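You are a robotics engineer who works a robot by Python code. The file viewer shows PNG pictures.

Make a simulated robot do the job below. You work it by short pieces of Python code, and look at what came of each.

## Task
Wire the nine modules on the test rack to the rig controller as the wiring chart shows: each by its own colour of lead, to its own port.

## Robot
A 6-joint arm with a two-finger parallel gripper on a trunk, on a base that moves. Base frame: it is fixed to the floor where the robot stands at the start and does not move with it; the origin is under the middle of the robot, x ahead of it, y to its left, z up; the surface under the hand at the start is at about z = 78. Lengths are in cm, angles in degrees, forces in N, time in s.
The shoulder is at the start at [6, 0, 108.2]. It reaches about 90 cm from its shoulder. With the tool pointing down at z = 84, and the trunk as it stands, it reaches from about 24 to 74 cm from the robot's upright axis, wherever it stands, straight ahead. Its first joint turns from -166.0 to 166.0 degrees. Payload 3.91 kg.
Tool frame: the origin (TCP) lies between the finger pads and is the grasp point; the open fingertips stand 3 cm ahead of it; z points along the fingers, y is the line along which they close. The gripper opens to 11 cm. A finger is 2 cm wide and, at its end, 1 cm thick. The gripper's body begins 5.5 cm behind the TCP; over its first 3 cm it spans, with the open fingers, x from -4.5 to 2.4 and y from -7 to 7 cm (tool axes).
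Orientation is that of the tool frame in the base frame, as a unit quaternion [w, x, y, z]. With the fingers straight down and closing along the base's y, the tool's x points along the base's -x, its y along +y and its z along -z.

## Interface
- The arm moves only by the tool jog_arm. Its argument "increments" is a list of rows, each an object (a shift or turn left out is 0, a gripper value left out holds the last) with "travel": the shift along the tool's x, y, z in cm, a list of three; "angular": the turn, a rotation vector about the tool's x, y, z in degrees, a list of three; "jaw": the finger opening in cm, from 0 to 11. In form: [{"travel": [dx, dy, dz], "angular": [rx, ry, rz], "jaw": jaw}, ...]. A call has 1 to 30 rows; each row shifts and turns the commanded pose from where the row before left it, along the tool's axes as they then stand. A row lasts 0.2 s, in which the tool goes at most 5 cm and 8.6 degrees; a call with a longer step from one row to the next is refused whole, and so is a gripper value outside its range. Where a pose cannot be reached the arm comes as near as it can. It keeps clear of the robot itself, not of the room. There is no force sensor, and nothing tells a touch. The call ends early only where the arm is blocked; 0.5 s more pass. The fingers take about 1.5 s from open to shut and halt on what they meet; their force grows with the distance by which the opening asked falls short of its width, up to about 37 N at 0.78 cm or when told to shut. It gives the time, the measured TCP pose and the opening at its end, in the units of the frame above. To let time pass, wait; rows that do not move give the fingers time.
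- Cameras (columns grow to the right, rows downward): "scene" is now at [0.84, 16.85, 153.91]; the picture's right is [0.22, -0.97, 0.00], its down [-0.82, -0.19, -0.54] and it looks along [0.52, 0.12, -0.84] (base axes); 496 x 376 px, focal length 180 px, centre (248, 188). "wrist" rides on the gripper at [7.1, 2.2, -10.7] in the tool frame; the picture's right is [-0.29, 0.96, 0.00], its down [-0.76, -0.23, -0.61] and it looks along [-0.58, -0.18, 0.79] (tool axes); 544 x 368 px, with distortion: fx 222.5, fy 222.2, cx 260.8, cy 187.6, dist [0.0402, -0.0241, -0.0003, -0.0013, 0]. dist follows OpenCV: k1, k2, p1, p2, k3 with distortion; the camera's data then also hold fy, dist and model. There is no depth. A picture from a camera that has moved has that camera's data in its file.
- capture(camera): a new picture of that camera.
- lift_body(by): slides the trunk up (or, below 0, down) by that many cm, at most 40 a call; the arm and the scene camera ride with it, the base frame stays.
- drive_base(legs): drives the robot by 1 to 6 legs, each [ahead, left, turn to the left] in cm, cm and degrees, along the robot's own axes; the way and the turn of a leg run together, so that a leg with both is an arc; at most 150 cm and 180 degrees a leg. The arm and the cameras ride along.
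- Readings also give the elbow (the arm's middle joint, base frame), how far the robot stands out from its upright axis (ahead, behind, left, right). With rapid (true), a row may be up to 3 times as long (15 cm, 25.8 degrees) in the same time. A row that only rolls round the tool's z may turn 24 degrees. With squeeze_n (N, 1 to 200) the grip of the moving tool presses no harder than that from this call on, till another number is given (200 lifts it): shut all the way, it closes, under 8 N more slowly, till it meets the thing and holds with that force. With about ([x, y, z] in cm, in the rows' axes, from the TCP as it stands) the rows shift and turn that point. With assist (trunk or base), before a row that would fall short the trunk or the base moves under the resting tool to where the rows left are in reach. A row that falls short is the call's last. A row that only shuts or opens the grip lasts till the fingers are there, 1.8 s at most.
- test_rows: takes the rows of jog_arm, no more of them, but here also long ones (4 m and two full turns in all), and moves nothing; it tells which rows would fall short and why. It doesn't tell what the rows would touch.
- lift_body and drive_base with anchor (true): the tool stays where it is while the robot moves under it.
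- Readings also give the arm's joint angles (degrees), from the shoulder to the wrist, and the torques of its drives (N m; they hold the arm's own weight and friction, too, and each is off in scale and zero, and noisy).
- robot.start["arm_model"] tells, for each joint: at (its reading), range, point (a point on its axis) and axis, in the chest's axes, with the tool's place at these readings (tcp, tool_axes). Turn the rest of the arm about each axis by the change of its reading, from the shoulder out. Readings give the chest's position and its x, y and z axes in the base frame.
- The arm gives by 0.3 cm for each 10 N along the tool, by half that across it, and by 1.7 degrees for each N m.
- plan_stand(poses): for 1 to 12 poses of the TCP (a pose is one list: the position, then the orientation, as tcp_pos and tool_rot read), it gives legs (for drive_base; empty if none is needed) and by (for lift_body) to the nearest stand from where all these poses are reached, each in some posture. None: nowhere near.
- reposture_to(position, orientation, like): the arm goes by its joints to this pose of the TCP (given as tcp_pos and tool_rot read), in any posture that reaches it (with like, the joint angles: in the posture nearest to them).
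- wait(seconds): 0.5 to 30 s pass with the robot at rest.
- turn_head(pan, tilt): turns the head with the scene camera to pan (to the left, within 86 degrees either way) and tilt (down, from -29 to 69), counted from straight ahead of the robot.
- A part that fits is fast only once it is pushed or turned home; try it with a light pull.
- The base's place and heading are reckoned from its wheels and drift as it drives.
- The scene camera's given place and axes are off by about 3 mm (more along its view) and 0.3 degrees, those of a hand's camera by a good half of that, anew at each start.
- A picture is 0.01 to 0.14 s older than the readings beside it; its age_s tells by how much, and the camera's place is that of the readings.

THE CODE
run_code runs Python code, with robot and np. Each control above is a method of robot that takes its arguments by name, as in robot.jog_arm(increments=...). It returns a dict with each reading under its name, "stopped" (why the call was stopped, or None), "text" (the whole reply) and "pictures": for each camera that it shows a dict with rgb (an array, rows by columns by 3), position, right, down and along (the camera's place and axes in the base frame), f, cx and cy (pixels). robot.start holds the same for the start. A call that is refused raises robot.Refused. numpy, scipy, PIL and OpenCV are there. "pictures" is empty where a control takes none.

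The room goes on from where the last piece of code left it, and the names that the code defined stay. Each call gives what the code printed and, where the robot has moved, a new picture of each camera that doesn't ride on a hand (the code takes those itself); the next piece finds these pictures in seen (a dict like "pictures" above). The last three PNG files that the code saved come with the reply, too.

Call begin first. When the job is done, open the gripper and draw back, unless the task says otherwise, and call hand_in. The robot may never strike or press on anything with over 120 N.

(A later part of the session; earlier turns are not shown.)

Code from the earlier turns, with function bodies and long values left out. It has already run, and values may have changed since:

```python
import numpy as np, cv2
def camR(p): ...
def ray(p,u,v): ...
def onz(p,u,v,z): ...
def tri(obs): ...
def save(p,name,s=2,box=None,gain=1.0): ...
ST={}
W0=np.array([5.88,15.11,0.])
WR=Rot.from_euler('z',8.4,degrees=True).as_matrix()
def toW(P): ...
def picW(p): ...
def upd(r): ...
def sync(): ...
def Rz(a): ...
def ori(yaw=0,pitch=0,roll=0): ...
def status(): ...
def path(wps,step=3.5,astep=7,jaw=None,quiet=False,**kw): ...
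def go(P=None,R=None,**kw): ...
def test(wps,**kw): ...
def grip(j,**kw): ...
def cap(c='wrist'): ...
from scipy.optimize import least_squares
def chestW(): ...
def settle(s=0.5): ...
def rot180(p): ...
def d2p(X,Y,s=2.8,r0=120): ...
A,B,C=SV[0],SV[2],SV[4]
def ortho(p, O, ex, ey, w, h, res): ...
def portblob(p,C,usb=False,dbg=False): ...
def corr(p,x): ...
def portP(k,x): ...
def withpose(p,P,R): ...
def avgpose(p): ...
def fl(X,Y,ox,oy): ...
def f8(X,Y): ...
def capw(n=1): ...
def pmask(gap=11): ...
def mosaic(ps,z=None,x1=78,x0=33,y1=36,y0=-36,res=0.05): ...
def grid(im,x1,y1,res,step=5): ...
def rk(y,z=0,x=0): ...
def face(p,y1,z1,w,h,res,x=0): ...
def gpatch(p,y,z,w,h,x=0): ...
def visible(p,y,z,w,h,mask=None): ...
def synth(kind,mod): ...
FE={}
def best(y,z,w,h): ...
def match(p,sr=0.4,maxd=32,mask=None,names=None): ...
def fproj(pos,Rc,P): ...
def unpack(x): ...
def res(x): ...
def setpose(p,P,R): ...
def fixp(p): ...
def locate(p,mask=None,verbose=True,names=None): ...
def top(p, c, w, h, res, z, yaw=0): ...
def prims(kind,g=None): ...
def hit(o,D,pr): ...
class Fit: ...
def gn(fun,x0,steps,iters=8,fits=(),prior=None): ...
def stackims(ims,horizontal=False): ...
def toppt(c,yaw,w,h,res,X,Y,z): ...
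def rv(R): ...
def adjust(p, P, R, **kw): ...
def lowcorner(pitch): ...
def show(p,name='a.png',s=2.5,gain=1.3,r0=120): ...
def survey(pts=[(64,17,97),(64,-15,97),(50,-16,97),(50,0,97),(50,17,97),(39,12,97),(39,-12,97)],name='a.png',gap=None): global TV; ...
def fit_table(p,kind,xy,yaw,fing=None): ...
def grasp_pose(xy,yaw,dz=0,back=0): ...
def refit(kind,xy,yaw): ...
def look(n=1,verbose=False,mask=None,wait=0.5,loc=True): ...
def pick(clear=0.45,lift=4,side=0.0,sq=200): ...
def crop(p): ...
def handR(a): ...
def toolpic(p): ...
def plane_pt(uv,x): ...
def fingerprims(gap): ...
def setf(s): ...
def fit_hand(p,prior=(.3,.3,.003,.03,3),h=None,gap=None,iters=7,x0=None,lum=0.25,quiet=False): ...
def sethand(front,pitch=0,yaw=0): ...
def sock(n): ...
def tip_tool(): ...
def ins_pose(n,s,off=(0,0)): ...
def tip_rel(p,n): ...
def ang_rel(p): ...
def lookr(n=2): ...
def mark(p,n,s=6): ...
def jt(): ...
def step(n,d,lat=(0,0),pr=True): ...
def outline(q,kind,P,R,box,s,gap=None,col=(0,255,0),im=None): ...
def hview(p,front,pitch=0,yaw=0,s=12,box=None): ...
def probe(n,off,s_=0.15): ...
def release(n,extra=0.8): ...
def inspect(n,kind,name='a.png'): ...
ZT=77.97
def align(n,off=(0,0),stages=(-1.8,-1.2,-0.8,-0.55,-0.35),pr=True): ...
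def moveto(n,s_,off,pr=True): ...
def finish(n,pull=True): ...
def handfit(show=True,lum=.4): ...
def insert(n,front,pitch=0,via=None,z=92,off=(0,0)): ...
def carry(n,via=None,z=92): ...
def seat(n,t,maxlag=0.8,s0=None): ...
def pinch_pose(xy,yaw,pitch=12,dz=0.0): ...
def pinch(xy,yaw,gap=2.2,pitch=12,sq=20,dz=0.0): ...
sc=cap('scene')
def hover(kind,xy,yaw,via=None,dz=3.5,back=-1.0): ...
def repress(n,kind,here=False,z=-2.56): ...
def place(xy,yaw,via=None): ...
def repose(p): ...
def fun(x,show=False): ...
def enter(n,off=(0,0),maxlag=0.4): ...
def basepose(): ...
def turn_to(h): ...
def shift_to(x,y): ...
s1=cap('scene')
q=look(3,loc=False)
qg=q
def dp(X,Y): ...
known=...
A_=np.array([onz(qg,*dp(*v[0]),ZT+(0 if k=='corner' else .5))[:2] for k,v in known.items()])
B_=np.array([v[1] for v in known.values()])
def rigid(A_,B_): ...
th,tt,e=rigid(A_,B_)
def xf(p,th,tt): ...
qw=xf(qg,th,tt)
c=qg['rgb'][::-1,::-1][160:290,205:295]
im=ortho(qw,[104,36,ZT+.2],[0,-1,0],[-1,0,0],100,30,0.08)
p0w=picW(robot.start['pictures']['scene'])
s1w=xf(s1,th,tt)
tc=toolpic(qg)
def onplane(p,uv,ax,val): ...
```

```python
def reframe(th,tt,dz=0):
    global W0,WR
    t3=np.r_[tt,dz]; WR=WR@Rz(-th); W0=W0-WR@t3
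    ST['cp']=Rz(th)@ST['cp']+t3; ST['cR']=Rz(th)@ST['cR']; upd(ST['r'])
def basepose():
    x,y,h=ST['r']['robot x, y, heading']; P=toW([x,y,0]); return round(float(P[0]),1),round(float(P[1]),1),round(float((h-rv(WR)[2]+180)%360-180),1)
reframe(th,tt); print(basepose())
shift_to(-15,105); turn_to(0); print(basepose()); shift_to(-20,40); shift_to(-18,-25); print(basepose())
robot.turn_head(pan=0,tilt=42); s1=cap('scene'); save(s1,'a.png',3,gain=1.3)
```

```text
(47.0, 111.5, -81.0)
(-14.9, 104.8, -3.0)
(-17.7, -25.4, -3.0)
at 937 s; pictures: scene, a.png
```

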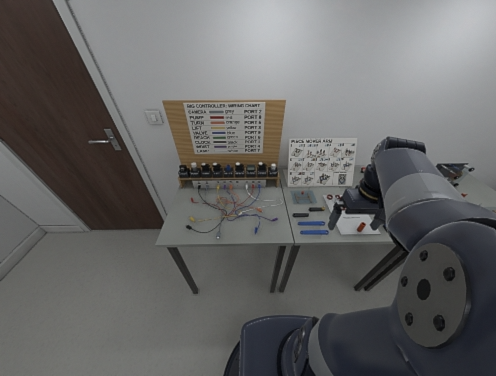

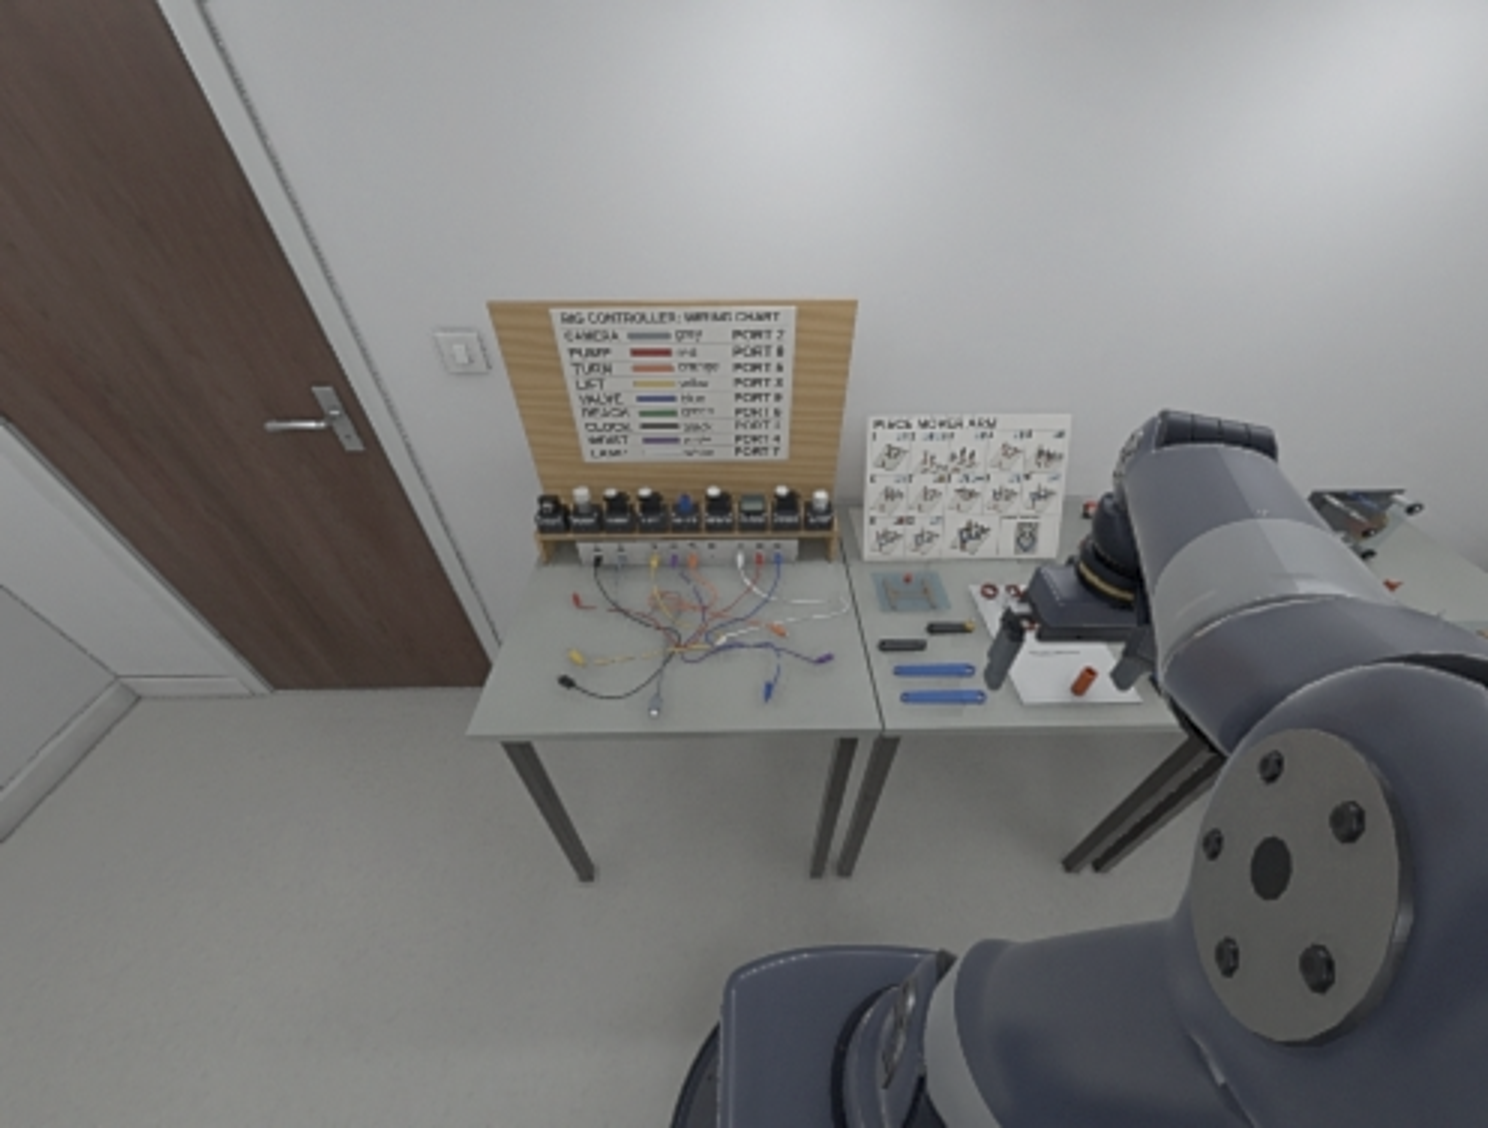

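```python
kn=[((468,735),ZT,(35.2,32.2)),((883,730),ZT,(35.7,-34.2)),((488,301),127.9,(85.9,30.6)),((858,300),127.9,(86.5,-32.2)),((566,682),ZT+.5,(45,18.3)),((822,658),ZT+.5,(49.6,-27.3)),((577,599),ZT+.5,(64.8,21.3)),((864,560),ZT,(77.2,-39))]
th,tt,e=rigid(np.array([onz(s1,u/3,v/3,z)[:2] for (u,v),z,_ in kn]),np.array([k[2] for k in kn])); print(th,tt,e.round(1).tolist())
s1=xf(s1,th,tt); reframe(th,tt); print(basepose())
print('card TL',tri([(p0w,170+1040/6,15+430/6),(sc,301,101.5),(s1,867/3,415/3)]),'BR',onz(s1,1058/3,558/3,ZT))
shift_to(0,-42); print(basepose())
go([55,-42,108],ori(0,30),jaw=11); p=look(2,loc=False); show(p,'a.png',s=2.5,r0=100)
print([ (o[0]) for o in match(p,sr=1.5,maxd=60)])
```

```text
2.701241968828057 [ 3.0728781  -0.82414087] [[-0.3, -0.5], [-0.3, -0.5], [1.0, 0.2], [0.6, 0.1], [-0.3, 0.0], [-0.0, 0.8], [-0.1, -0.4], [-0.5, 0.3]]
(-13.5, -27.0, -0.3)
card TL (array([ 86.30871845, -36.68169734, 106.99460491]), [array([0.3, 0.1]), array([-0.4, -0.4]), array([0. , 0.3])]) BR [ 77.0589625  -81.31724369  77.97      ]
(-0.5, -42.5, -0.5)
t 941.7 p [ 54.97 -42.09 108.19] err [-0.03 -0.09  0.19] [-0.1  0.2  0.2] gap 10.99 J [-0.5, 21.0, 0.0, 94.7, 0.1, 34.6, -0.3] stop None
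['REACH', 'CLOCK', 'WRIST', 'LAMP', 'd5', 'd7', 'd8', 'lREACH0', 'lREACH1', 'lREACH2', 'lCLOCK0', 'lCLOCK1', 'lCLOCK2', 'lWRIST0', 'lWRIST1', 'lWRIST2']
at 942 s; pictures: scene, a.png
```

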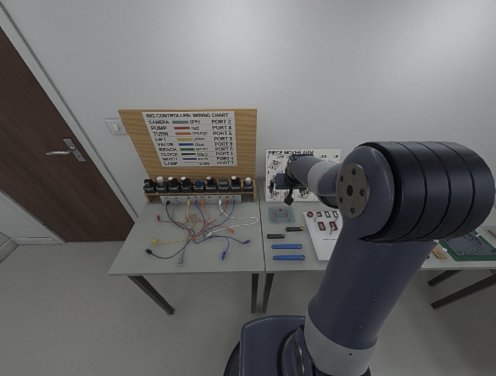

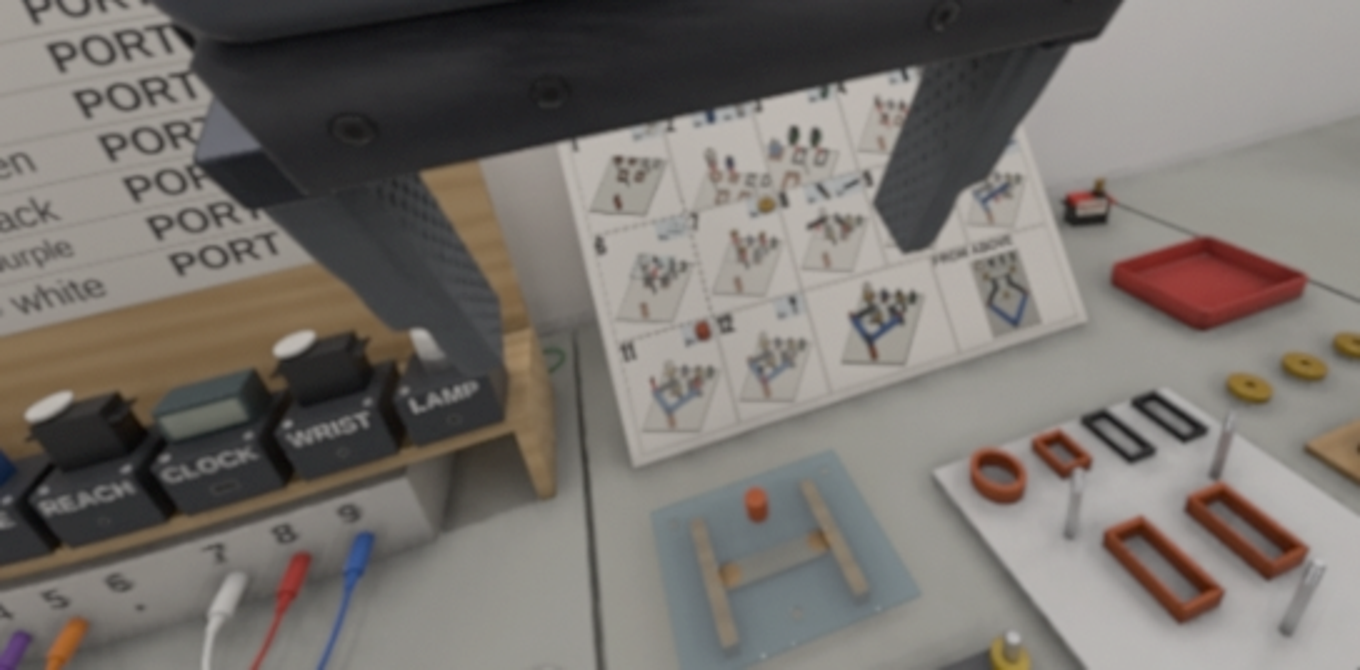

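```python
def register(ps,sr=1.5,maxd=60,apply=True):
    obs=[match(p,sr=sr,maxd=maxd) for p in ps]
    def f(x):
        out=[]
        for p,ob in zip(ps,obs):
            if not ob: continue
            q=xf(p,x[3],x[:2]); Pw=np.array([rk(FE[n]['y'],FE[n]['z'],FE[n]['x']) for n,_,_ in ob])
            out.append((fproj(q['position']+[0,0,x[2]],camR(q),Pw)-np.array([o[1] for o in ob])).ravel())
        return np.r_[np.concatenate(out),x[2]/0.3]
    s=least_squares(f,np.zeros(4),loss='soft_l1',f_scale=0.4); print('register',s.x.round(3),'n',[len(o) for o in obs],'px',s.fun.std().round(2))
    if apply: reframe(s.x[3],s.x[:2],s.x[2])
    out=[]
    for p in ps:
        q=xf(p,s.x[3],s.x[:2]); q['position']=q['position']+[0,0,s.x[2]]; q['tcp']=q['tcp']+[0,0,s.x[2]]; out.append(q)
    return out
GV=[p]
for P,o in (([62,-22,95],(10,35)),([64,-30,93],(10,38))):
    go(P,ori(*o),quiet=True); GV.append(look(2,loc=False))
GV=register(GV); GV=register(GV,sr=0.5)
for P,o in (([68,-37.5,92],(0,38)),([72,-38,104],(0,20)),([74,-38,116],(0,25))):
    go([62,P[1],P[2]],quiet=True); go(P,ori(*o),quiet=True); GV.append(look(4,loc=False))
for q,n in zip(GV[3:],'abc'): show(q,n+'.png',s=2.5,r0=110,gain=1.5)
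status()
```

```text
register [ 0.114 -0.368 -0.049 -0.416] n [16, 22, 16] px 0.22
register [ 0.003  0.    -0.002  0.001] n [16, 24, 16] px 0.22
t 956.1 p [ 74.16 -38.17 115.87] err [ 0.16 -0.17 -0.13] [-0.1  0.3 -0. ] gap 10.99 J [-5.2, 51.6, 0.0, 30.6, -1.8, 73.0, 4.4] stop None
at 956 s; pictures: scene, a.png, b.png, c.png
```

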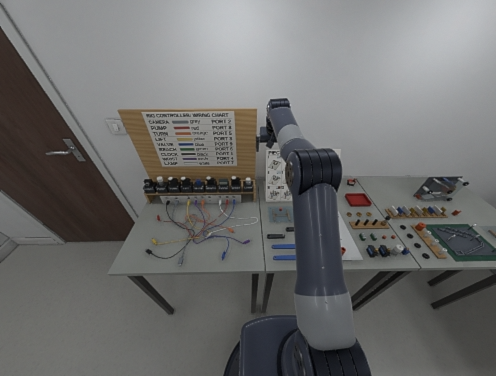

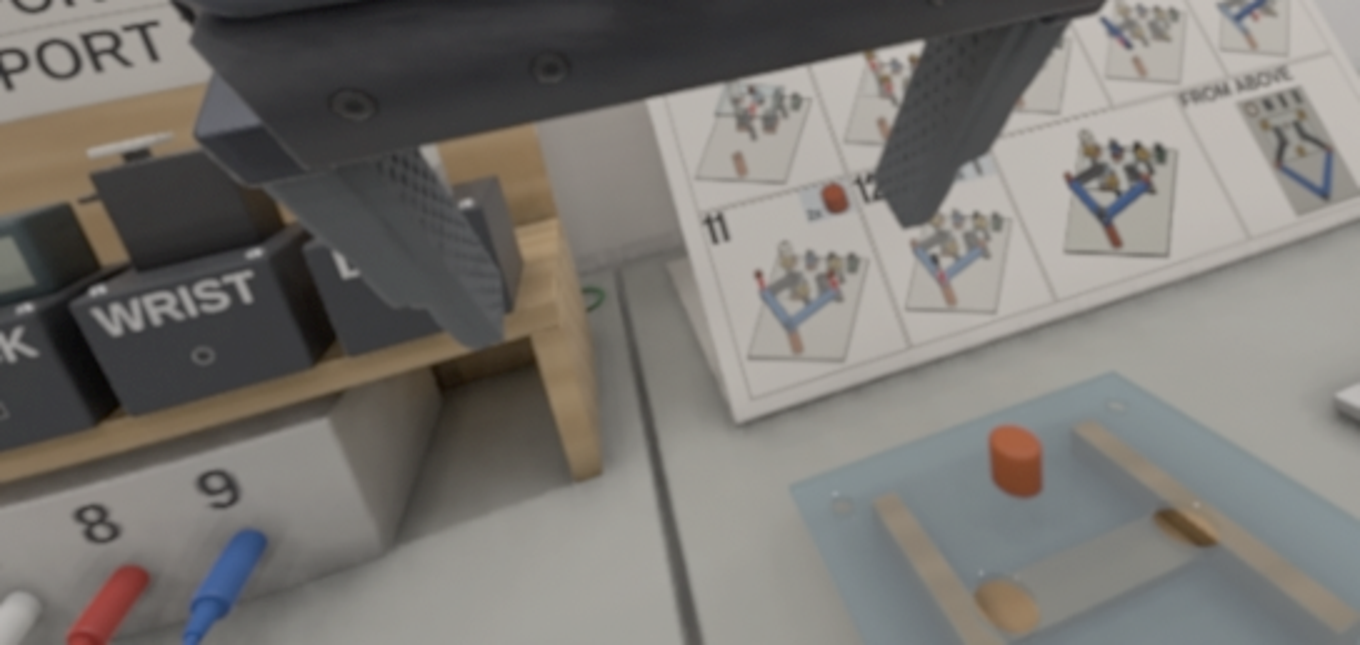

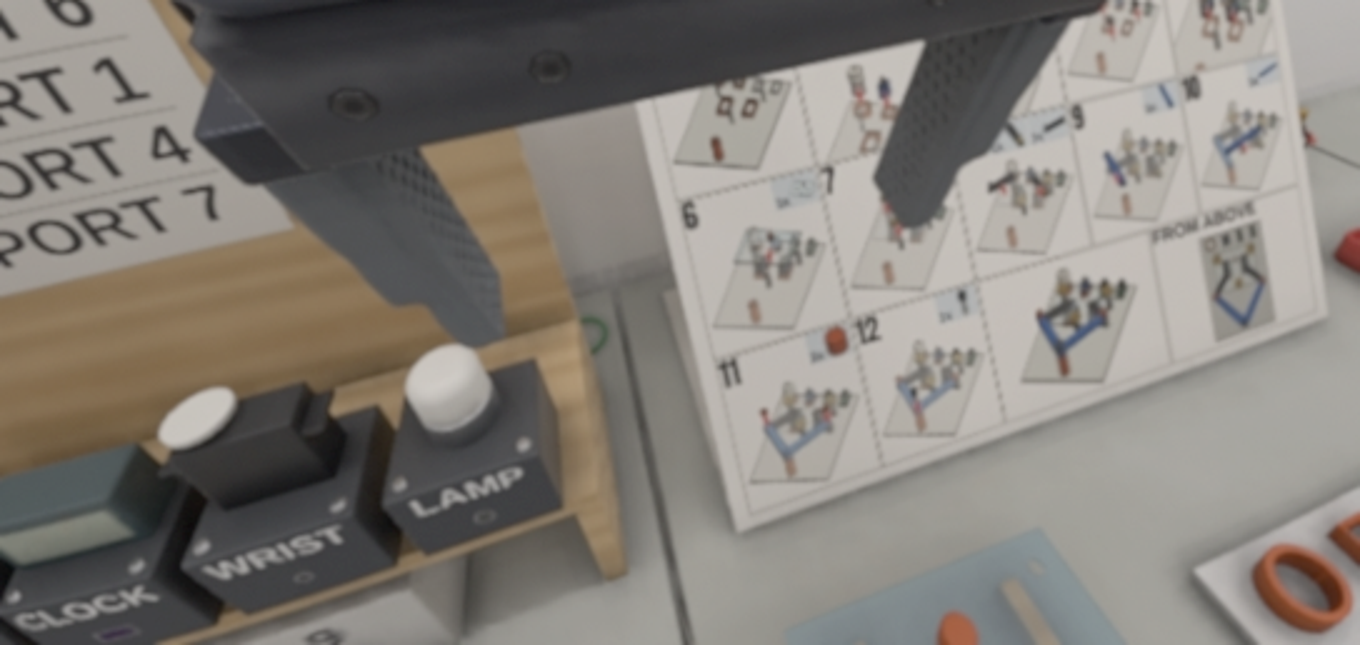

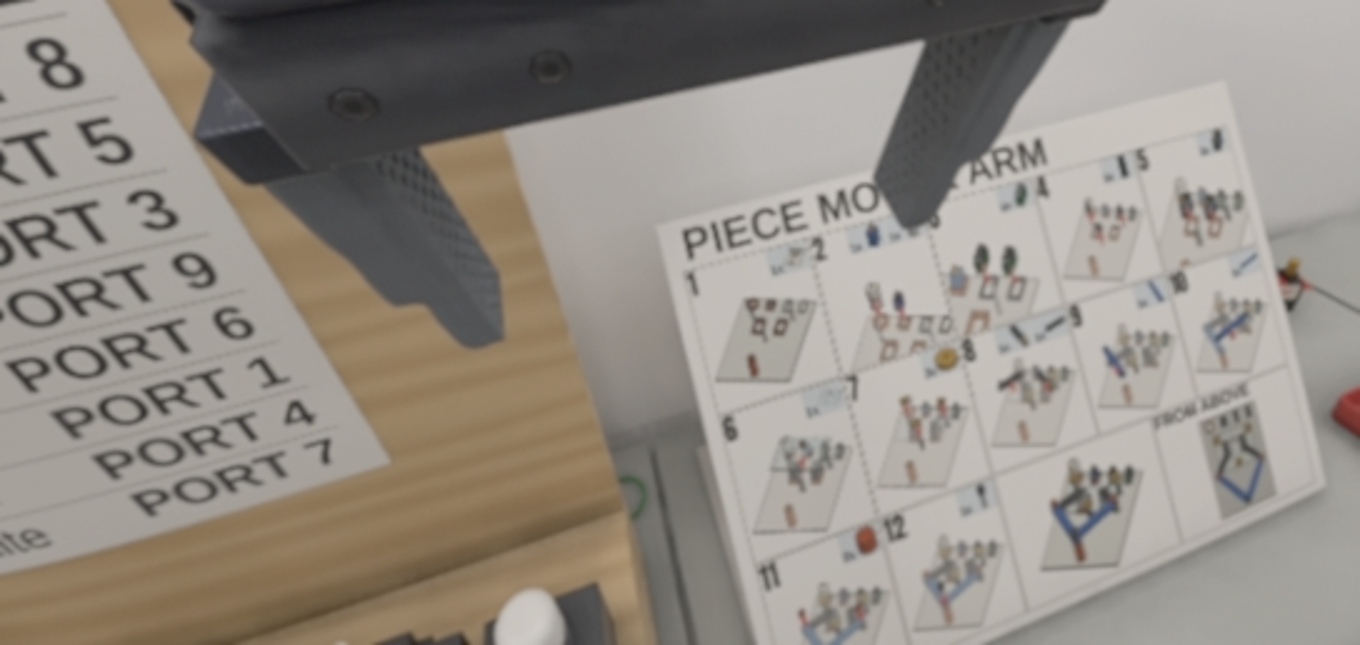

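```python
g3,g4,g5=GV[3:]; D=lambda X,Y:d2p(X,Y,2.5,110)
print('card BL',tri([(g3,*D(738,421)),(g4,*D(740,530))]))
print('card BR',tri([(g4,*D(1327,315)),(g5,*D(1324,487))]),onz(g4,*D(1327,315),ZT))
print('card TL',tri([(g5,*D(656,228)),(p0w,170+1040/6,15+430/6),(sc,301,101.5),(s1,867/3,415/3)]))
print('card TR',tri([(g5,*D(1226,83)),(s1,1072/3,414/3)]))
print('foot rear',tri([(g3,*D(668,263)),(g4,*D(664,291)),(g5,*D(696,447))]))
print('shelf corner',tri([(g3,*D(556,222)),(g4,*D(578,322)),(g5,*D(624,511))]))
print('leg front',tri([(g3,*D(602,473)),(g4,*D(626,572))]))
for g,uv in ((g3,(603,297)),(g4,(606,333)),(g5,(645,495))): print('apex',onz(g,*D(*uv),ZT+.2).round(2))
for g,uv in ((g3,(620,270)),(g4,(615,291)),(g5,(652,450))): print('seam end',onz(g,*D(*uv),ZT).round(2))
for g,uv in ((g3,(535,125)),(g4,(520,130)),(g5,(505,132)),(g5,(590,390))): print('board edge',onplane(g,D(*uv),0,86.3).round(2))
ims=[grid(ortho(g,[102,-26,ZT+.2],[0,-1,0],[-1,0,0],16,30,0.035),102,-26,.035,2) for g in (g3,g4,g5)]
save(stackims(ims,True),'a.png',1,gain=1.4)
```

```text
card BL (array([ 76.02118519, -38.35786298,  78.41881356]), [array([-0.7,  0.2]), array([ 0.6, -0.1])])
card BR (array([ 76.09584296, -79.47277907,  79.1430554 ]), [array([0.3, 0.1]), array([-0.3, -0.1])]) [ 76.60239008 -81.08702927  77.97      ]
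card TL (array([ 87.91096251, -37.48845439, 106.26514882]), [array([ 2.8, -0.4]), array([ 0.6, -0.1]), array([-0.7,  0. ]), array([0.7, 0.2])])
card TR (array([ 90.81118706, -79.69572423, 104.80415331]), [array([-0. ,  1.2]), array([-0.1,  0.4])])
foot rear (array([ 95.32166015, -38.23246958,  78.20622094]), [array([-0.,  0.]), array([ 0.3, -0.1]), array([-0.3,  0.1])])
shelf corner (array([ 86.57958183, -32.05615629,  86.21738012]), [array([-1.4,  0.2]), array([1. , 0.2]), array([ 0.3, -0.5])])
leg front (array([ 76.19003929, -32.08637445,  77.95392546]), [array([-0.1,  0. ]), array([ 0.1, -0. ])])
apex [ 92.6  -32.99  78.17]
apex [ 92.61 -33.08  78.17]
apex [ 92.65 -33.12  78.17]
seam end [ 97.   -34.53  77.97]
seam end [ 97.11 -34.37  77.97]
seam end [ 96.59 -34.38  77.97]
board edge [ 86.3  -32.18  91.91]
board edge [ 86.3  -32.42  99.54]
board edge [ 86.3  -32.27 113.83]
board edge [ 86.3  -32.39  97.92]
at 956 s; pictures: a.png
```

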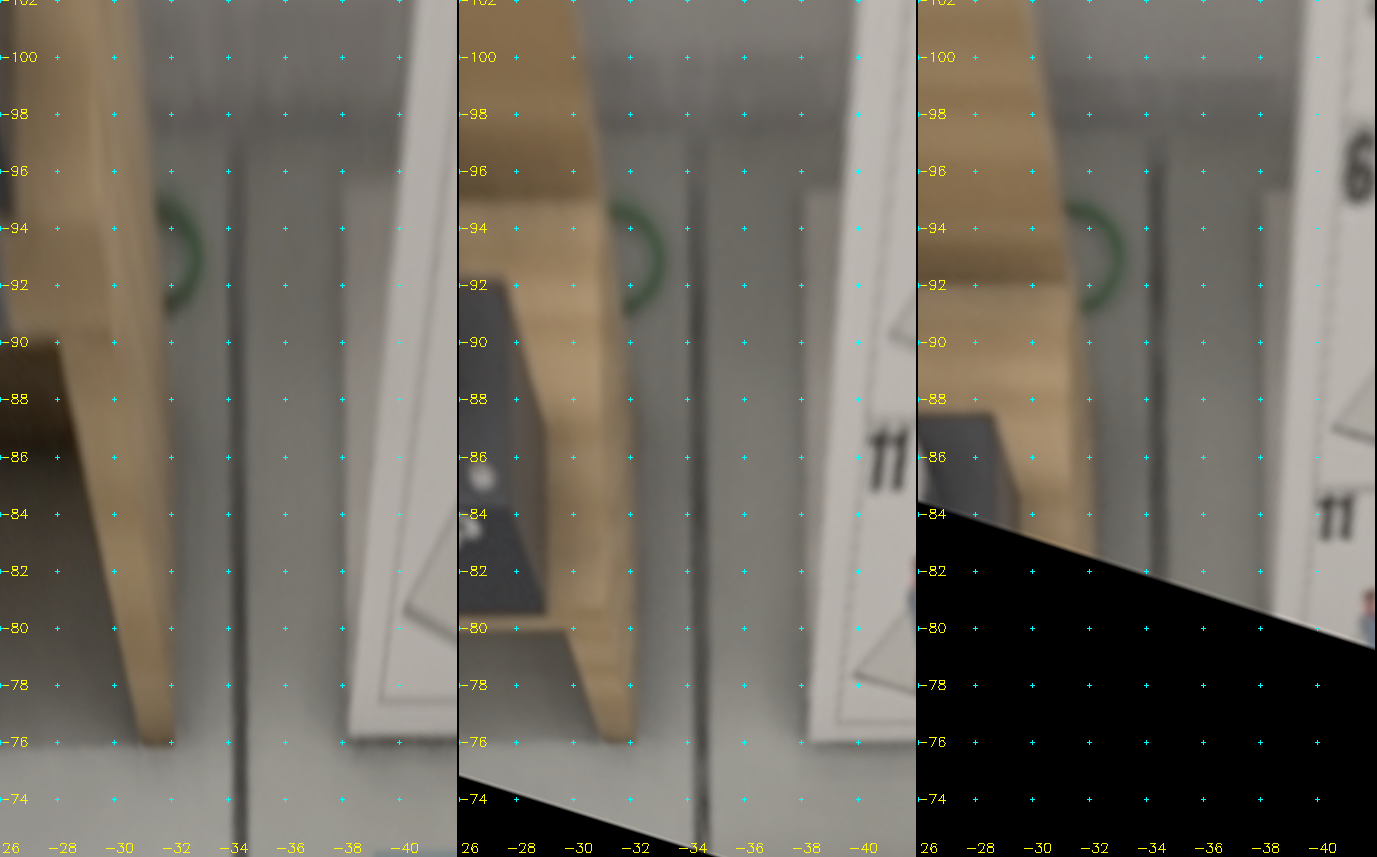

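```python
NV=[]
for P,o in (([62,-50,108],(0,10)),([62,-72,108],(-10,10)),([60,-90,108],(-25,20)),([48,-55,100],(0,0)),([48,-80,100],(-15,0))):
    go(P,ori(*o),quiet=True); NV.append(look(2,loc=False))
M=mosaic(NV+[g3,g4],z=ZT+.3,x1=100,x0=33,y1=-28,y0=-118,res=0.065); save(grid(M,100,-28,0.065),'a.png',1); show(NV[2],'b.png',s=2.4,r0=110)
go([50,-50,108],ori(0,20),quiet=True)
```

```text
at 972 s; pictures: scene, a.png, b.png
```

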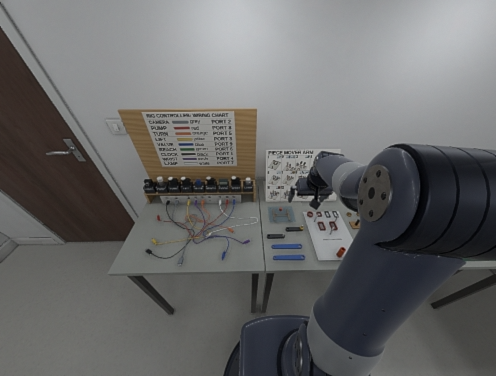

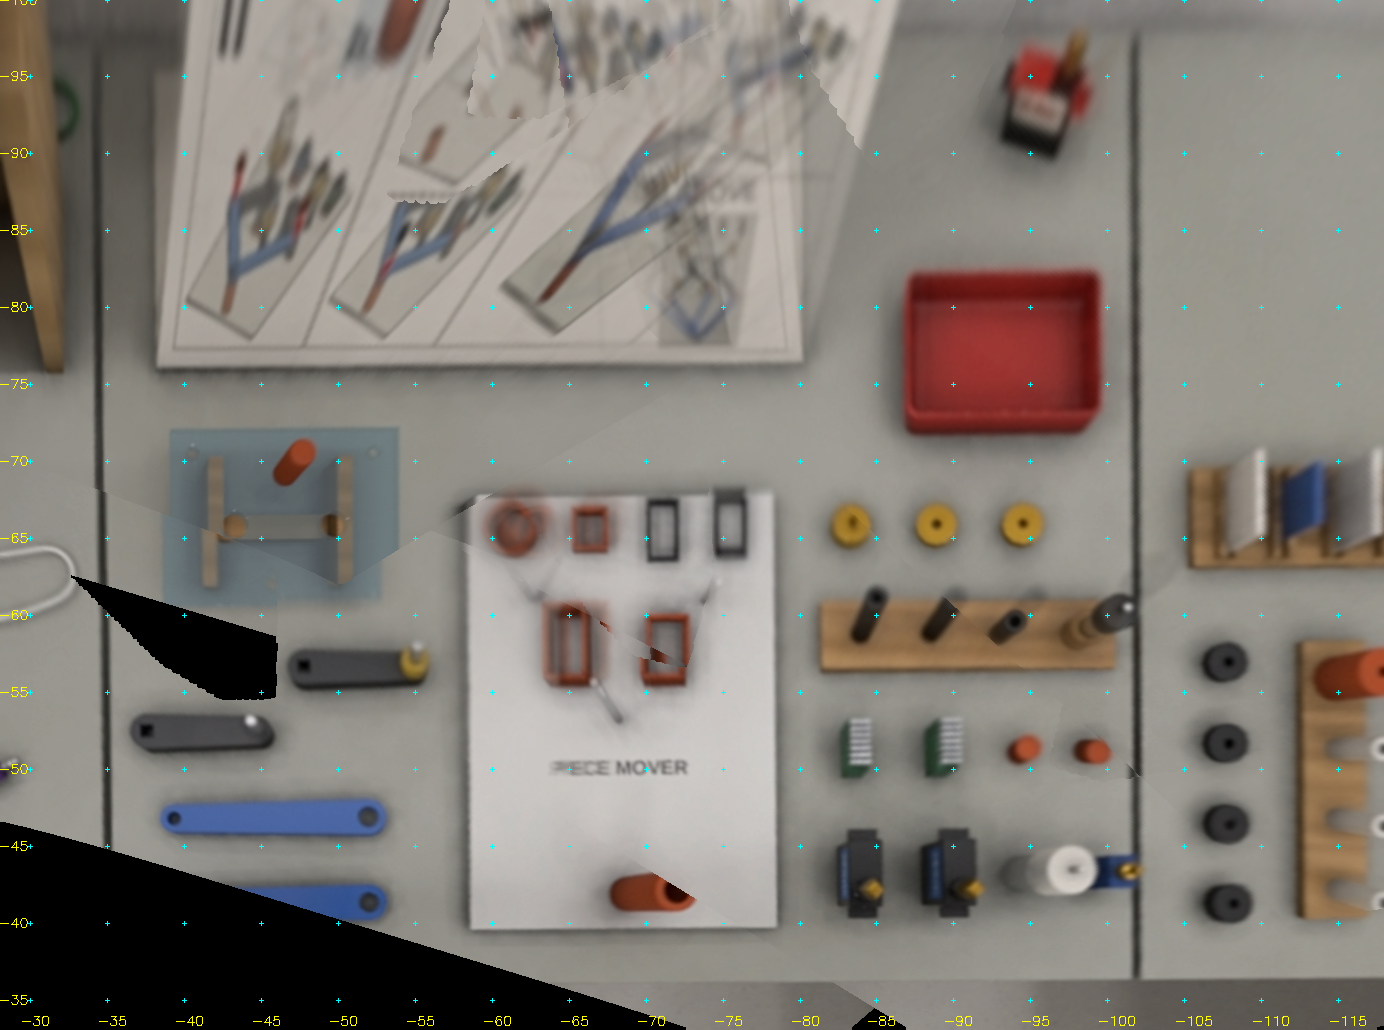

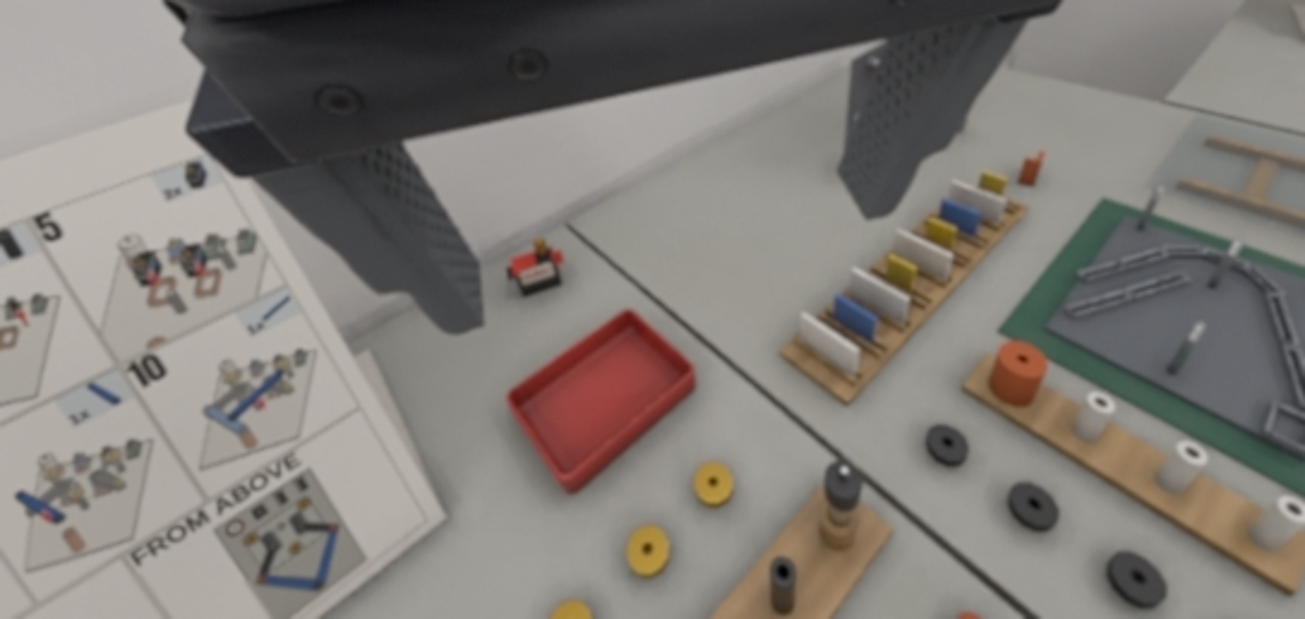

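```python
go([55,-38,108],ori(0,25),quiet=True,jaw=0)
r=upd(robot.lift_body(by=-10)); sync()
r=upd(robot.lift_body(by=-24,anchor=True)); sync(); status(); print(r['chest position'])
wps=[([66,-36,94],ori(0,55)),([71,-35.8,90.5],ori(0,55))]; test(wps+[([77.8,-35.8,86.5],ori(0,55))])
path(wps); grip(0); p=look(2,verbose=True,mask=pmask(0)); show(p,'a.png',s=2.4,r0=110); print(p['tcp']-ST['cp'])
```

```text
t 979.4 p [ 54.9  -37.74  98.1 ] err [0. 0. 0.] [0. 0. 0.] gap 0.0 J [-7.7, 17.7, 0.0, 55.6, -2.7, 82.0, 6.5] stop None
[-13.7, -30.79, 74.35]
every row is in reach
t 981.5 p [ 70.96 -35.82  90.53] err [-0.04 -0.02  0.03] [-0.2  0.1 -0.4] gap 0.0 J [-9.1, 30.5, 0.0, 62.9, -12.8, 32.6, 15.6] stop None
loc n 8 d [0.129 0.046 0.115] px 0.09 sig [0.016 0.006 0.006]
[-0.14612606 -0.00665331  0.13411301]
at 983 s; pictures: scene, a.png
```

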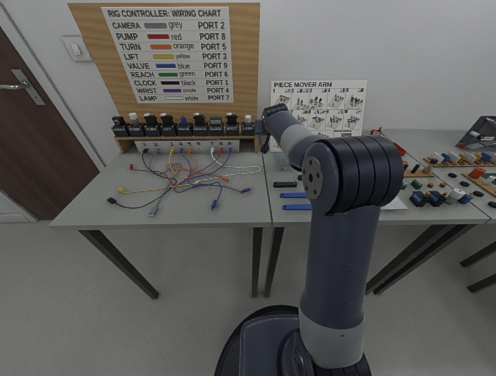

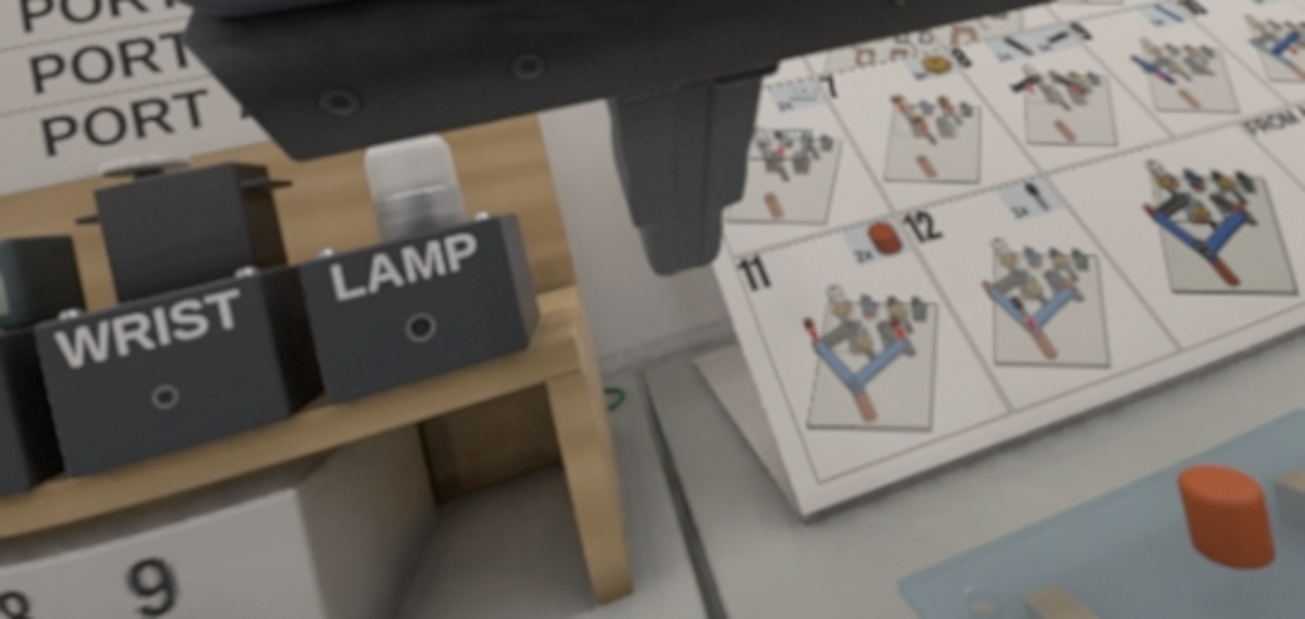

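```python
adjust(p,[73,-36.5,89.5],ori(0,55)); p=look(1,mask=pmask(0)); adjust(p,[78,-36.5,86.5],ori(0,55),step=1); p=look(2,mask=pmask(0)); print(p['tcp'],p['nf'])
b0=ST['cp']-p['tcp']; j0=jt(); pA=p
for i in range(7):
    go(ST['cp']+[0,-0.25,0],quiet=True); p=look(2,mask=pmask(0)); lag=ST['cp']-p['tcp']-b0; j=jt()-j0
    print(p['tcp'].round(2),'lag',lag.round(2),j.round(2),p['nf'])
    if abs(lag[1])>0.3: break
show(pA,'a.png',s=2.2,r0=130); show(p,'b.png',s=2.2,r0=130)
go(ST['cp']+[0,0.7,0],quiet=True)
```

```text
few features 1
[ 78.06674176 -36.58909056  86.25546406] 1
few features 0
[ 77.98 -36.77  86.26] lag [ 0.08 -0.06 -0.  ] [-0.11 -0.12 -0.43 -0.07  0.01 -0.06] 0
few features 0
[ 78.09 -37.04  86.16] lag [-0.02 -0.05  0.1 ] [ 0.34 -0.34 -0.52  0.    0.    0.02] 0
few features 0
[ 78.02 -37.22  86.23] lag [ 0.05 -0.12  0.03] [ 0.92  0.24 -0.13 -0.08  0.14 -0.08] 0
few features 1
[ 78.05 -37.51  86.14] lag [ 0.02 -0.08  0.11] [ 0.43  0.18 -0.18  0.02  0.05  0.  ] 1
few features 1
[ 78.04 -37.71  86.21] lag [ 0.02 -0.13  0.04] [ 0.38  0.1  -0.33 -0.1   0.07 -0.02] 1
[ 78.07 -38.05  86.36] lag [-0.01 -0.04 -0.11] [ 0.18  0.3  -0.33 -0.03  0.09 -0.01] 2
[ 78.05 -38.28  86.37] lag [ 0.02 -0.06 -0.11] [ 0.23  0.22 -0.29 -0.04  0.16  0.03] 2
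at 994 s; pictures: scene, a.png, b.png
```

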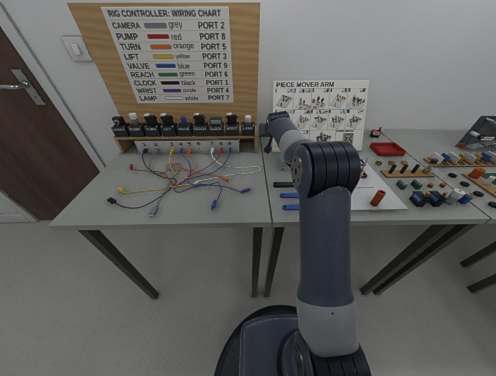

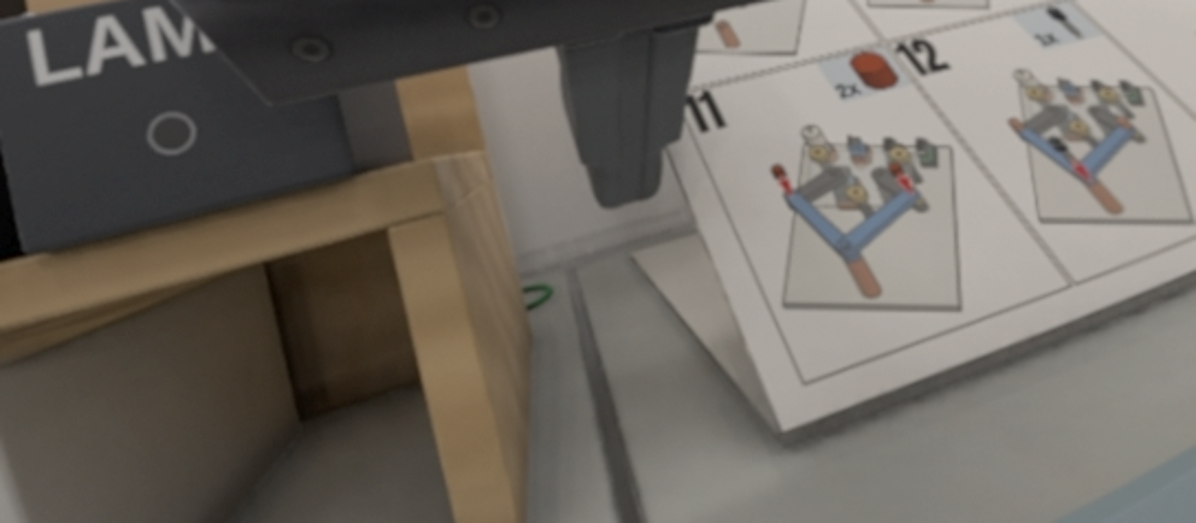

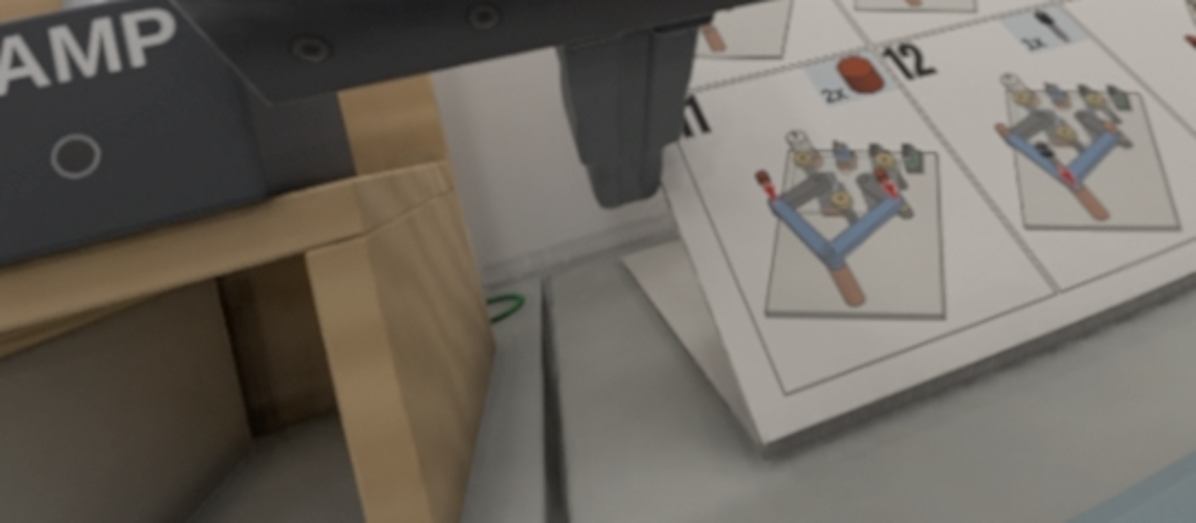

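```python
go([71,-36.5,91],quiet=True); go([58,-38,98],ori(0,35),quiet=True)
c=cap('scene')['position']; print(c)
HV=[]
for yaw in (90,0,-90):
    R=ori(yaw,0)
    go([42,-30,96],ori(yaw*0.5,10),quiet=True)
    go([38,-27,95],R,jaw=7,quiet=True); robot.turn_head(pan=0,tilt=20); settle(); q=cap('scene'); HV.append(q); print(ST['r']['joint angles'])
ims=[]
for q,ax in zip(HV,(0,1,0)):
    R=q['R']; e=R[:,ax]; 
    if e@q['right']<0: sg=-1
    else: sg=1
    im=ortho(q,q['tcp']-sg*e*12-R[:,2]*30,sg*e,R[:,2],24,35,0.05).copy(); im=(255*(im/255.)**(1/1.6)).astype(np.uint8)
    for a in range(-12,13,2):
        for z in range(-30,5,2): cv2.drawMarker(im,(int((a+12)/.05),int((z+30)/.05)),(0,255,255),cv2.MARKER_CROSS,3,1)
        cv2.putText(im,str(a*sg),(int((a+12)/.05)-6,695),0,.35,(255,255,0),1)
    for z in range(-30,5,2): cv2.putText(im,str(z),(0,int((z+30)/.05)+4),0,.35,(255,255,0),1)
    ims.append(im)
save(stackims(ims,True),'a.png',1)
```

```text
[  1.98469872 -27.18562342 122.12897862]
[-26.5, 9.1, 0.0, 67.9, -0.2, 102.7, -64.3]
[-26.7, 9.2, 0.0, 67.7, -0.3, 103.0, 25.9]
[-26.6, 9.4, 0.0, 67.6, -0.2, 103.2, 115.5]
at 1013 s; pictures: scene, a.png
```

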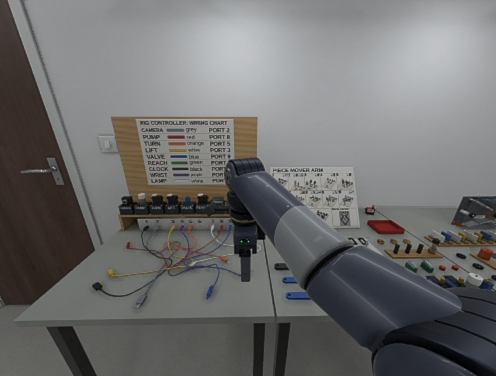

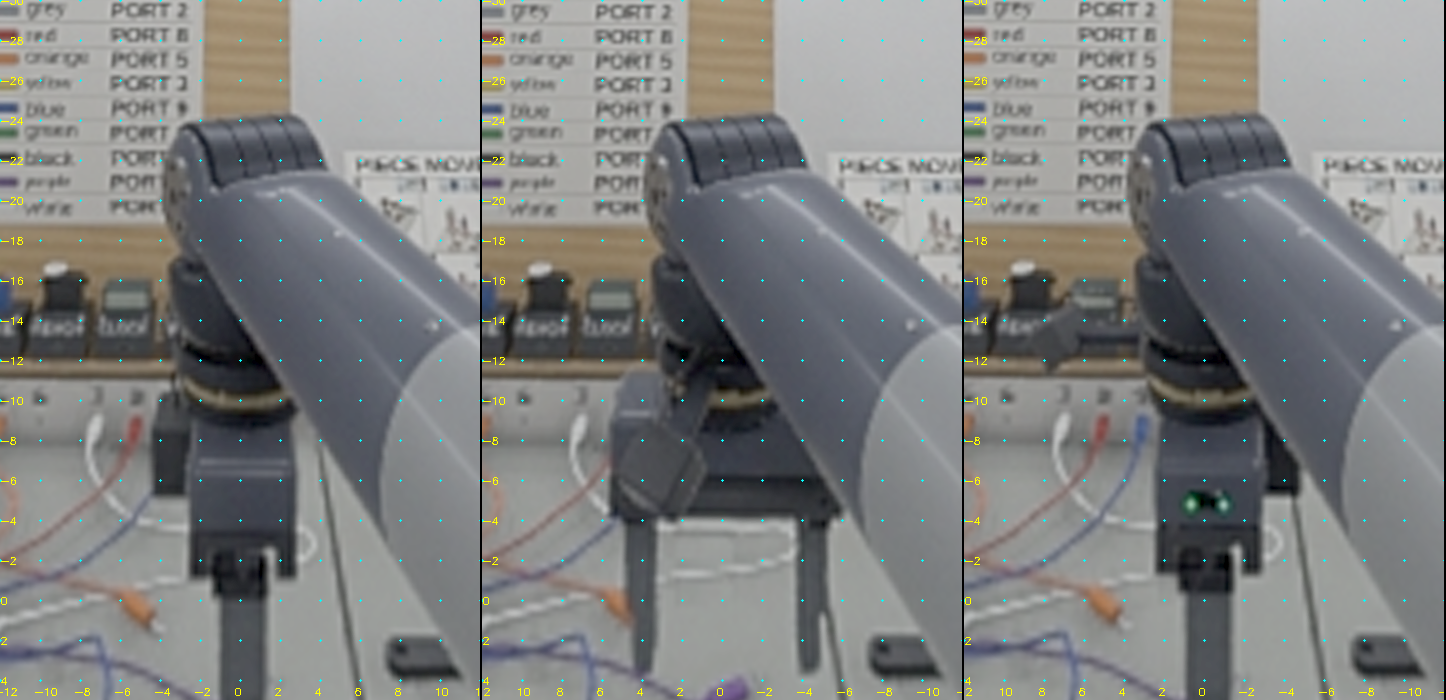

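```python
def boxpts(lo,hi,d=0.6):
    ax=[np.linspace(l,h,max(2,int(np.ceil((h-l)/d))+1)) for l,h in zip(lo,hi)]
    G=np.stack(np.meshgrid(*ax,indexing='ij'),-1).reshape(-1,3); m=((G==np.array(lo))|(G==np.array(hi))).any(1); return G[m]
def cylpts(r,z0,z1,d=0.7):
    a=np.linspace(0,2*np.pi,28,endpoint=False); return np.array([[r*np.cos(t),r*np.sin(t),z] for t in a for z in np.arange(z0,z1+.01,d)])
def sph(c,r,n=150):
    i=np.arange(n)+.5; ph=np.arccos(1-2*i/n); t=np.pi*(1+5**.5)*i; return np.array(c)+r*np.c_[np.cos(t)*np.sin(ph),np.sin(t)*np.sin(ph),np.cos(ph)]
BODY=np.vstack([boxpts([-2.45,-5.55,-10.7],[2.45,5.55,-5.5]),boxpts([-4.5,-2.8,-10],[-2.4,2.8,-5.5]),cylpts(3.6,-18,-10),sph([0,0,-20.6],4.6),sph([8.0,2.45,-11.8],2.5),boxpts([3,0,-14],[8,2.8,-12])])
FING=np.vstack([boxpts([-1,0,-0.2],[1,1.0,3]),boxpts([-1.05,0,-3.5],[1.05,1.5,-0.2]),boxpts([-1.4,-.5,-5.5],[1.4,1.6,-3.5])])
def handpts(gap): return np.vstack([BODY,FING+[0,gap/2,0],(FING+[0,gap/2,0])*[1,-1,1]])
def sdbox(P,lo,hi):
    lo,hi=np.array(lo,float),np.array(hi,float); q=np.abs(P-(lo+hi)/2)-(hi-lo)/2
    return np.linalg.norm(np.maximum(q,0),axis=1)+np.minimum(q.max(1),0)
CA=np.radians(26); CU=np.array([np.sin(CA),0,np.cos(CA)]); CN=np.array([np.cos(CA),0,-np.sin(CA)])
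def clearance(Pw,cy=-44.4):
    d={'board':sdbox(Pw,[86.3,-32.25,70],[87.8,31,128]),'shelf':sdbox(Pw,[75.9,-32.2,70],[86.4,31,86.3]),'lamp':sdbox(Pw,[75.3,-30.75,86],[81,30,91.3]),'bulb':sdbox(Pw,[76,-29.4,86],[80,30,95.5]),'wall':99.6-Pw[:,0]}
    Q=Pw-[76,0,78]; d['card']=sdbox(np.c_[Q@CN,Pw[:,1],Q@CU],[0,cy-42,0],[.5,cy,31.5])
    return {k:float(v.min()) for k,v in d.items()}
def hookpose(yaw,pitch,gap,tip=(92.6,-32.2)):
    R=ori(yaw,pitch); return np.r_[tip,ZT+0.03]-R@np.array([1,gap/2,3.0]),R
resu=[]
for yaw in range(0,46,5):
    for pitch in range(15,61,5):
        for gap in (2,4,6,8,10,11):
            P,R=hookpose(yaw,pitch,gap); c=clearance(handpts(gap)@R.T+P); resu.append((min(c.values()),yaw,pitch,gap,c))
resu.sort(key=lambda a:-a[0])
for r_ in resu[:25]: print(round(r_[0],2),r_[1:4],{k:round(v,1) for k,v in r_[4].items()})
```

```text
1.07 (15, 15, 11) {'board': 1.1, 'shelf': 2.7, 'lamp': 5.0, 'bulb': 6.6, 'wall': 1.8, 'card': 1.1}
1.05 (20, 15, 10) {'board': 1.0, 'shelf': 2.6, 'lamp': 5.4, 'bulb': 7.0, 'wall': 1.4, 'card': 1.5}
1.03 (20, 15, 11) {'board': 1.5, 'shelf': 2.9, 'lamp': 5.9, 'bulb': 7.5, 'wall': 1.1, 'card': 1.0}
0.81 (30, 15, 8) {'board': 0.8, 'shelf': 2.2, 'lamp': 6.2, 'bulb': 7.9, 'wall': 0.8, 'card': 2.0}
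0.74 (10, 15, 11) {'board': 0.7, 'shelf': 2.5, 'lamp': 4.0, 'bulb': 5.6, 'wall': 2.5, 'card': 1.4}
0.73 (10, 20, 11) {'board': 0.7, 'shelf': 1.8, 'lamp': 4.0, 'bulb': 5.5, 'wall': 3.1, 'card': 1.0}
0.72 (45, 20, 6) {'board': 0.8, 'shelf': 1.8, 'lamp': 6.8, 'bulb': 8.4, 'wall': 0.7, 'card': 0.9}
0.7 (30, 20, 8) {'board': 0.8, 'shelf': 1.7, 'lamp': 6.4, 'bulb': 8.0, 'wall': 0.9, 'card': 0.7}
0.64 (15, 20, 10) {'board': 0.6, 'shelf': 1.7, 'lamp': 4.5, 'bulb': 6.0, 'wall': 2.3, 'card': 0.9}
0.64 (15, 15, 10) {'board': 0.6, 'shelf': 2.4, 'lamp': 4.5, 'bulb': 6.1, 'wall': 2.0, 'card': 1.5}
0.63 (10, 25, 11) {'board': 0.6, 'shelf': 1.2, 'lamp': 4.2, 'bulb': 5.6, 'wall': 3.1, 'card': 0.9}
0.6 (25, 15, 10) {'board': 1.4, 'shelf': 2.8, 'lamp': 6.3, 'bulb': 7.9, 'wall': 0.6, 'card': 1.3}
0.57 (15, 25, 10) {'board': 0.6, 'shelf': 1.2, 'lamp': 4.7, 'bulb': 6.1, 'wall': 2.4, 'card': 0.7}
0.5 (40, 15, 6) {'board': 0.5, 'shelf': 1.8, 'lamp': 6.7, 'bulb': 8.2, 'wall': 0.6, 'card': 2.5}
0.5 (40, 20, 6) {'board': 0.5, 'shelf': 1.5, 'lamp': 6.3, 'bulb': 7.9, 'wall': 1.1, 'card': 0.9}
0.49 (20, 20, 10) {'board': 1.0, 'shelf': 2.0, 'lamp': 5.5, 'bulb': 7.0, 'wall': 1.5, 'card': 0.5}
0.46 (15, 20, 11) {'board': 1.1, 'shelf': 2.1, 'lamp': 5.0, 'bulb': 6.5, 'wall': 2.1, 'card': 0.5}
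0.43 (25, 15, 8) {'board': 0.4, 'shelf': 2.1, 'lamp': 5.3, 'bulb': 6.9, 'wall': 1.3, 'card': 2.1}
0.43 (25, 20, 8) {'board': 0.4, 'shelf': 1.5, 'lamp': 5.5, 'bulb': 7.0, 'wall': 1.5, 'card': 1.0}
0.35 (25, 25, 8) {'board': 0.4, 'shelf': 1.1, 'lamp': 5.4, 'bulb': 7.0, 'wall': 1.6, 'card': 0.3}
0.33 (5, 25, 11) {'board': 0.3, 'shelf': 0.8, 'lamp': 3.1, 'bulb': 4.5, 'wall': 4.1, 'card': 1.9}
0.32 (25, 20, 10) {'board': 1.1, 'shelf': 2.3, 'lamp': 6.5, 'bulb': 8.0, 'wall': 0.6, 'card': 0.3}
0.32 (5, 20, 11) {'board': 0.3, 'shelf': 1.6, 'lamp': 3.0, 'bulb': 4.5, 'wall': 4.0, 'card': 1.6}
0.32 (5, 15, 11) {'board': 0.3, 'shelf': 2.4, 'lamp': 3.1, 'bulb': 4.7, 'wall': 3.2, 'card': 1.7}
0.3 (35, 20, 8) {'board': 1.2, 'shelf': 2.1, 'lamp': 6.8, 'bulb': 8.4, 'wall': 0.3, 'card': 0.6}
at 1013 s; pictures: none, as the robot has not moved
```

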